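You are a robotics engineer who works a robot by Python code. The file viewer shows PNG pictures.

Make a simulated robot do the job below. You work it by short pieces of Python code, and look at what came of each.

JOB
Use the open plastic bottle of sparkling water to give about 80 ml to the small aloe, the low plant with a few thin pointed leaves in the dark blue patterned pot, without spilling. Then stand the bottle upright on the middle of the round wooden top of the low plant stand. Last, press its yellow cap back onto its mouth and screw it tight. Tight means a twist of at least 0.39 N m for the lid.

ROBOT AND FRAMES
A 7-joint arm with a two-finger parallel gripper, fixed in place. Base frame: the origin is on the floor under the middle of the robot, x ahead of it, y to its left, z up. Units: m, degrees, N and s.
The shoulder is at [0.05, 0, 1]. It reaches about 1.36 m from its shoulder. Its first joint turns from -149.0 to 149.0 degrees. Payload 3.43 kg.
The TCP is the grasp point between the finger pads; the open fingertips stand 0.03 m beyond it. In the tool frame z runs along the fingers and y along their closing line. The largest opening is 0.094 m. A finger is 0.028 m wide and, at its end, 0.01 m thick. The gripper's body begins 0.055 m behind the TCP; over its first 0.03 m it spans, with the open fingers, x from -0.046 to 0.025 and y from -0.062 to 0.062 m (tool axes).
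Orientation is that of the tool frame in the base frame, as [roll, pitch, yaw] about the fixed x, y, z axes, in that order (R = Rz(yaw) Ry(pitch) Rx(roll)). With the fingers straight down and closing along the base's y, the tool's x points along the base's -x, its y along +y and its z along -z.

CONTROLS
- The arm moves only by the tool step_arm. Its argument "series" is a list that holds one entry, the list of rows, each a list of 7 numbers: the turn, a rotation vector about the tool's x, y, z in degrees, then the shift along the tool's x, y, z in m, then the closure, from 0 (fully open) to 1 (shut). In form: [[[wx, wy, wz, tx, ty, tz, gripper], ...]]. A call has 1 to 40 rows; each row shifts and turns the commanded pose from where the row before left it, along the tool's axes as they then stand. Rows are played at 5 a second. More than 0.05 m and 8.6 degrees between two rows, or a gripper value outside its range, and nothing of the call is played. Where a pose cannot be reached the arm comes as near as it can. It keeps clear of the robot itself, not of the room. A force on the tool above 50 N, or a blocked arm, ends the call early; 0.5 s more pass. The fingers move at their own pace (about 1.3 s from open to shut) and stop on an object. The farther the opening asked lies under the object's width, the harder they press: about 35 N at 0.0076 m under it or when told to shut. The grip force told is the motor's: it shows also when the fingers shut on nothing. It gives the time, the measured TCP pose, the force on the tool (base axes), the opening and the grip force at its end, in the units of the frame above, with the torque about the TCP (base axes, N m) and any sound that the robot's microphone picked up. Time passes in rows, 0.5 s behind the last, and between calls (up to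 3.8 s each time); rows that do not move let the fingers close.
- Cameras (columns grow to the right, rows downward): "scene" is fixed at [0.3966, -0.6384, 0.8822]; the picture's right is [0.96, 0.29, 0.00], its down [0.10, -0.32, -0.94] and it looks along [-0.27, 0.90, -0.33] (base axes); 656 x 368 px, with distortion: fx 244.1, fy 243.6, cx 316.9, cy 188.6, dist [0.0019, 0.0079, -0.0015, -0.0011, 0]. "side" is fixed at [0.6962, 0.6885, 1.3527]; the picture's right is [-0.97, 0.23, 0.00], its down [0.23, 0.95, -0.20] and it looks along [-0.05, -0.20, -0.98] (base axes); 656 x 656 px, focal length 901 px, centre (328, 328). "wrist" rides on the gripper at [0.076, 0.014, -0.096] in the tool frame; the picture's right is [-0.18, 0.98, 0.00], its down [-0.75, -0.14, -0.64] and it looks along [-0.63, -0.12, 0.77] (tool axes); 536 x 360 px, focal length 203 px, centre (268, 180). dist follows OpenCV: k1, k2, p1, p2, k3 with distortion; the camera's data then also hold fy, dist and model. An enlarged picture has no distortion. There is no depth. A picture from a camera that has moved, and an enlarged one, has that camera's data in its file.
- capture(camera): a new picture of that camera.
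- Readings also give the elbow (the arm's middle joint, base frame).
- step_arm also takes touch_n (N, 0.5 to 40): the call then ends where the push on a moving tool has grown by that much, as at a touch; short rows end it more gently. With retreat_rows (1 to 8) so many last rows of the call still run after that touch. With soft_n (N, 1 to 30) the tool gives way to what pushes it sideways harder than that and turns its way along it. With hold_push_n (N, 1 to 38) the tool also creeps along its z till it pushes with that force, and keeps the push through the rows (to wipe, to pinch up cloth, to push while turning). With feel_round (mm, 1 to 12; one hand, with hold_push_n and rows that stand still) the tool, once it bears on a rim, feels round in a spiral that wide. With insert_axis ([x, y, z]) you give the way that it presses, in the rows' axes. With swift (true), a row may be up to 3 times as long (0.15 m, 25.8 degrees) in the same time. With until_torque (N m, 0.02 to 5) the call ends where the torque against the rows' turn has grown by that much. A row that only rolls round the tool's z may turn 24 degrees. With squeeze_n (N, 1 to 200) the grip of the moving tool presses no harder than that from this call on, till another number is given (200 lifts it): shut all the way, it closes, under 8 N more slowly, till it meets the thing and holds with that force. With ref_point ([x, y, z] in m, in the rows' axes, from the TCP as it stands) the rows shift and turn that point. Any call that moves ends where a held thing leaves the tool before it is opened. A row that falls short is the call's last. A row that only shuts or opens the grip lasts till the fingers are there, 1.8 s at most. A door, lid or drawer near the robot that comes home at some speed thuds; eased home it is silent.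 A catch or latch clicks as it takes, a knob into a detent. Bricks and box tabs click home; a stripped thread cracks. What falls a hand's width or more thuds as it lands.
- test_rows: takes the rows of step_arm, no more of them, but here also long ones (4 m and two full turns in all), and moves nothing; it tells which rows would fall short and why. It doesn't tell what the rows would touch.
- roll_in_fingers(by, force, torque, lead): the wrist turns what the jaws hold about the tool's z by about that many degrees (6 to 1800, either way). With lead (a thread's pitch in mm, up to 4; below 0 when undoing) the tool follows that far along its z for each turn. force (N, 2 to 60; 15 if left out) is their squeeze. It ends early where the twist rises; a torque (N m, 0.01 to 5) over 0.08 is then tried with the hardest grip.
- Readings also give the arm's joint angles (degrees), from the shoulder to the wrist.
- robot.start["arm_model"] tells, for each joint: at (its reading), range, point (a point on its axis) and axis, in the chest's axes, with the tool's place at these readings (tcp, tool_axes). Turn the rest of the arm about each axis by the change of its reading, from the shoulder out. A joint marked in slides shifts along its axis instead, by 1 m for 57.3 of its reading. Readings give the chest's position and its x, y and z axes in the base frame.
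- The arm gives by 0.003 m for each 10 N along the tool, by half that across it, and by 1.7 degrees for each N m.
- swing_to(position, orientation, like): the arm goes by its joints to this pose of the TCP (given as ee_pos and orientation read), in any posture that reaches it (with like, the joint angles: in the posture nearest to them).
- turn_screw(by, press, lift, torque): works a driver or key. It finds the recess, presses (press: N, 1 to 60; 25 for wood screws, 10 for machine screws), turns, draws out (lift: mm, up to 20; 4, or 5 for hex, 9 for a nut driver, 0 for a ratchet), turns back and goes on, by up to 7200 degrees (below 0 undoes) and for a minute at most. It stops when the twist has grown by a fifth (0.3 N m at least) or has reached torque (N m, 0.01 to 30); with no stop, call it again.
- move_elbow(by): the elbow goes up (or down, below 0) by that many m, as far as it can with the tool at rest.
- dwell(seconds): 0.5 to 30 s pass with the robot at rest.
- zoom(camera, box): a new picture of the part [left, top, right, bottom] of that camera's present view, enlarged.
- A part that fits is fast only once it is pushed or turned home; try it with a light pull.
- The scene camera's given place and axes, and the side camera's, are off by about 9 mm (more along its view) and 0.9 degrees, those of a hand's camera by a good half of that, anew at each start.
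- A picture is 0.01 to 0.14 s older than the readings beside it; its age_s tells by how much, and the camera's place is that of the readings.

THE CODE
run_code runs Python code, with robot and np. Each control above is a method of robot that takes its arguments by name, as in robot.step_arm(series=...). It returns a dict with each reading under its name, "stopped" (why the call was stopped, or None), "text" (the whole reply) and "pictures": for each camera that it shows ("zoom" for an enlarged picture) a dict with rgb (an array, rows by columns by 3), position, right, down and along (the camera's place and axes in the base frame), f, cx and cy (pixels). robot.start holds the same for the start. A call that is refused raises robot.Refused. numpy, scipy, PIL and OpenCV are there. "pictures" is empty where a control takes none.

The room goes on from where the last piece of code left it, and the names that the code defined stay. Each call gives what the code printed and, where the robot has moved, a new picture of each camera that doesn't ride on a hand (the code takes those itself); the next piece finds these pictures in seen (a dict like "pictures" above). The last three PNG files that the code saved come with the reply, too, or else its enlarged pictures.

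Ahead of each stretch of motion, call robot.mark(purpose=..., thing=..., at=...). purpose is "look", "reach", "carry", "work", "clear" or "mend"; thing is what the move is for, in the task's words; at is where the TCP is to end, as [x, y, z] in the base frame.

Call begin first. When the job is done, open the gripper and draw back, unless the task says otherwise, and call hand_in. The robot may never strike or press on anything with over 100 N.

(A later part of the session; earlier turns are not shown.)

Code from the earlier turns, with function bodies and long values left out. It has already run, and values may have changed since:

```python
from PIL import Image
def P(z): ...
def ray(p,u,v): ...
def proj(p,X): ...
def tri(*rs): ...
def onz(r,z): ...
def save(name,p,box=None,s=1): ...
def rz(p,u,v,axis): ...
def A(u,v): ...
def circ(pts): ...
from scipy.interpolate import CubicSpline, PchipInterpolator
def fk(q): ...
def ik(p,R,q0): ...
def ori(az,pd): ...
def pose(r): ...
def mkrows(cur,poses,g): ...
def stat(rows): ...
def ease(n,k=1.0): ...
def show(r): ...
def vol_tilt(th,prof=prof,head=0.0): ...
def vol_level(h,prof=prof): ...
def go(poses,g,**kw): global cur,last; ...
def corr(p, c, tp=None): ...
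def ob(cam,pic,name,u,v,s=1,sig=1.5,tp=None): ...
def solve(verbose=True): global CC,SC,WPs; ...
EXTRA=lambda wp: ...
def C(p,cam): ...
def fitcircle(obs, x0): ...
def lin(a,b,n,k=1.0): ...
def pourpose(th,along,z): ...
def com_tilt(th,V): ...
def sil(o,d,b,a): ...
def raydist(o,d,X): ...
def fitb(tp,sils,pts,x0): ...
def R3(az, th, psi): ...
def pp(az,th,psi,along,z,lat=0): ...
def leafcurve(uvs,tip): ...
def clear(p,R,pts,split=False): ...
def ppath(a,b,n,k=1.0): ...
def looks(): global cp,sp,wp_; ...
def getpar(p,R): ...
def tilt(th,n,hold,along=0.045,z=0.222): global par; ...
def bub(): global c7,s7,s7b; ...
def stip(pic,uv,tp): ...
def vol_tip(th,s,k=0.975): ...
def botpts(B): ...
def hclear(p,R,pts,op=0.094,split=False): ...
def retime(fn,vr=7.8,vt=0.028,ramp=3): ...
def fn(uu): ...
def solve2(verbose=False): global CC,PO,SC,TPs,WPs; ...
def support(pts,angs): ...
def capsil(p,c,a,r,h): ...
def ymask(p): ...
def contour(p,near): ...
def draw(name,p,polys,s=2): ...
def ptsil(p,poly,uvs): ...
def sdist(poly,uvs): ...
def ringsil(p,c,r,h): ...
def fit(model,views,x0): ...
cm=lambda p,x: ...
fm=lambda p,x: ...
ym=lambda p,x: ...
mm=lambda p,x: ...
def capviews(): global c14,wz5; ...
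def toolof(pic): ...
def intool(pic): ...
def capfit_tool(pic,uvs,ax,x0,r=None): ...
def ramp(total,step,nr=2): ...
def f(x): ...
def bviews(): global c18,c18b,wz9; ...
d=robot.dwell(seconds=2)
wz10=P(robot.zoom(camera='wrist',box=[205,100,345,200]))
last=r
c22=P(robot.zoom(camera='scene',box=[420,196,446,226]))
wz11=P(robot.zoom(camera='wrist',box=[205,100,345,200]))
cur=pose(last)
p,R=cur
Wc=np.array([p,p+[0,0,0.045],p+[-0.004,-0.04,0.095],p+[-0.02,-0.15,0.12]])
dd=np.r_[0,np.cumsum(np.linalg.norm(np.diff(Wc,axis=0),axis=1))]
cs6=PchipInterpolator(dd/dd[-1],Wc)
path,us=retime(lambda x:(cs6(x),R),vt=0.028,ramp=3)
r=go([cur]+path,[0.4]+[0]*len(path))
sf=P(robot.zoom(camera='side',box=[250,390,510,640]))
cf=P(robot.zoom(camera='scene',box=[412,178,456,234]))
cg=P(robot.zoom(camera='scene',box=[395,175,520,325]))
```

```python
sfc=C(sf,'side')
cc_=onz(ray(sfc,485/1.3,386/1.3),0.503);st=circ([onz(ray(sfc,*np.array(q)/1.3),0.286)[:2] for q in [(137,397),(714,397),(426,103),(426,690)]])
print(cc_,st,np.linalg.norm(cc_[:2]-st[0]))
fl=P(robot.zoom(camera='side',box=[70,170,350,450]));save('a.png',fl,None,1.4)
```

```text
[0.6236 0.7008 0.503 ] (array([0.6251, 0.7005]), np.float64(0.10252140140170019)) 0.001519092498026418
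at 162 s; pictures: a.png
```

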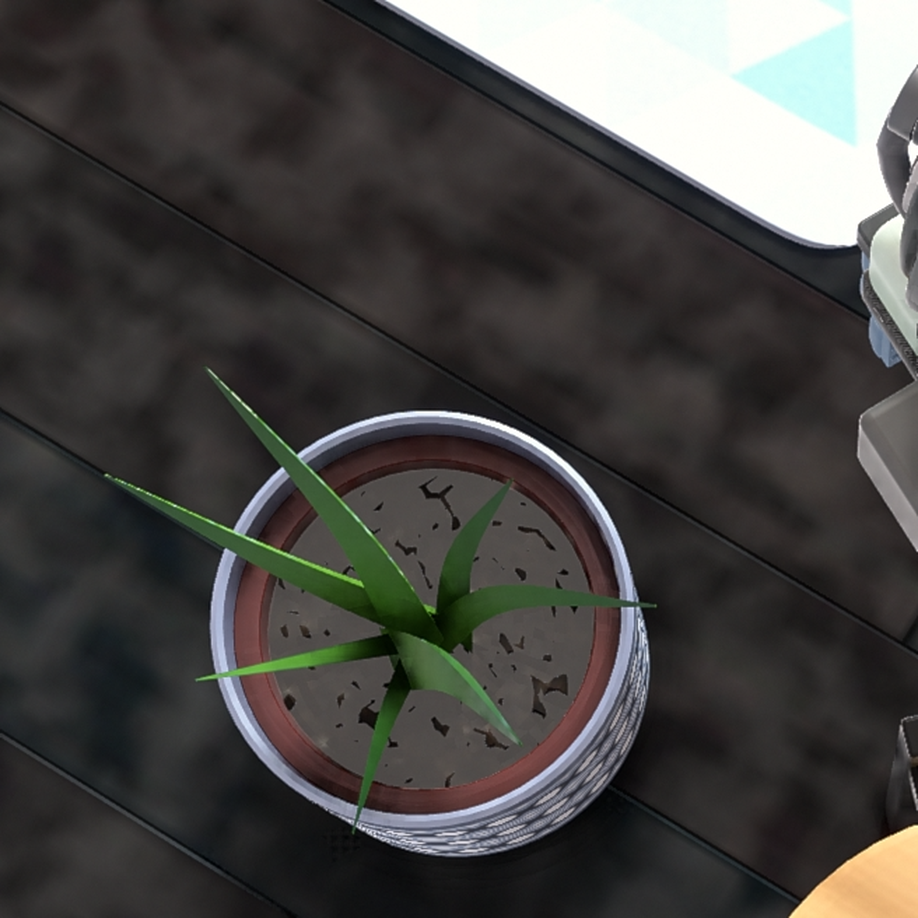

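Request:
hand_in()

```text
Handed in.
```

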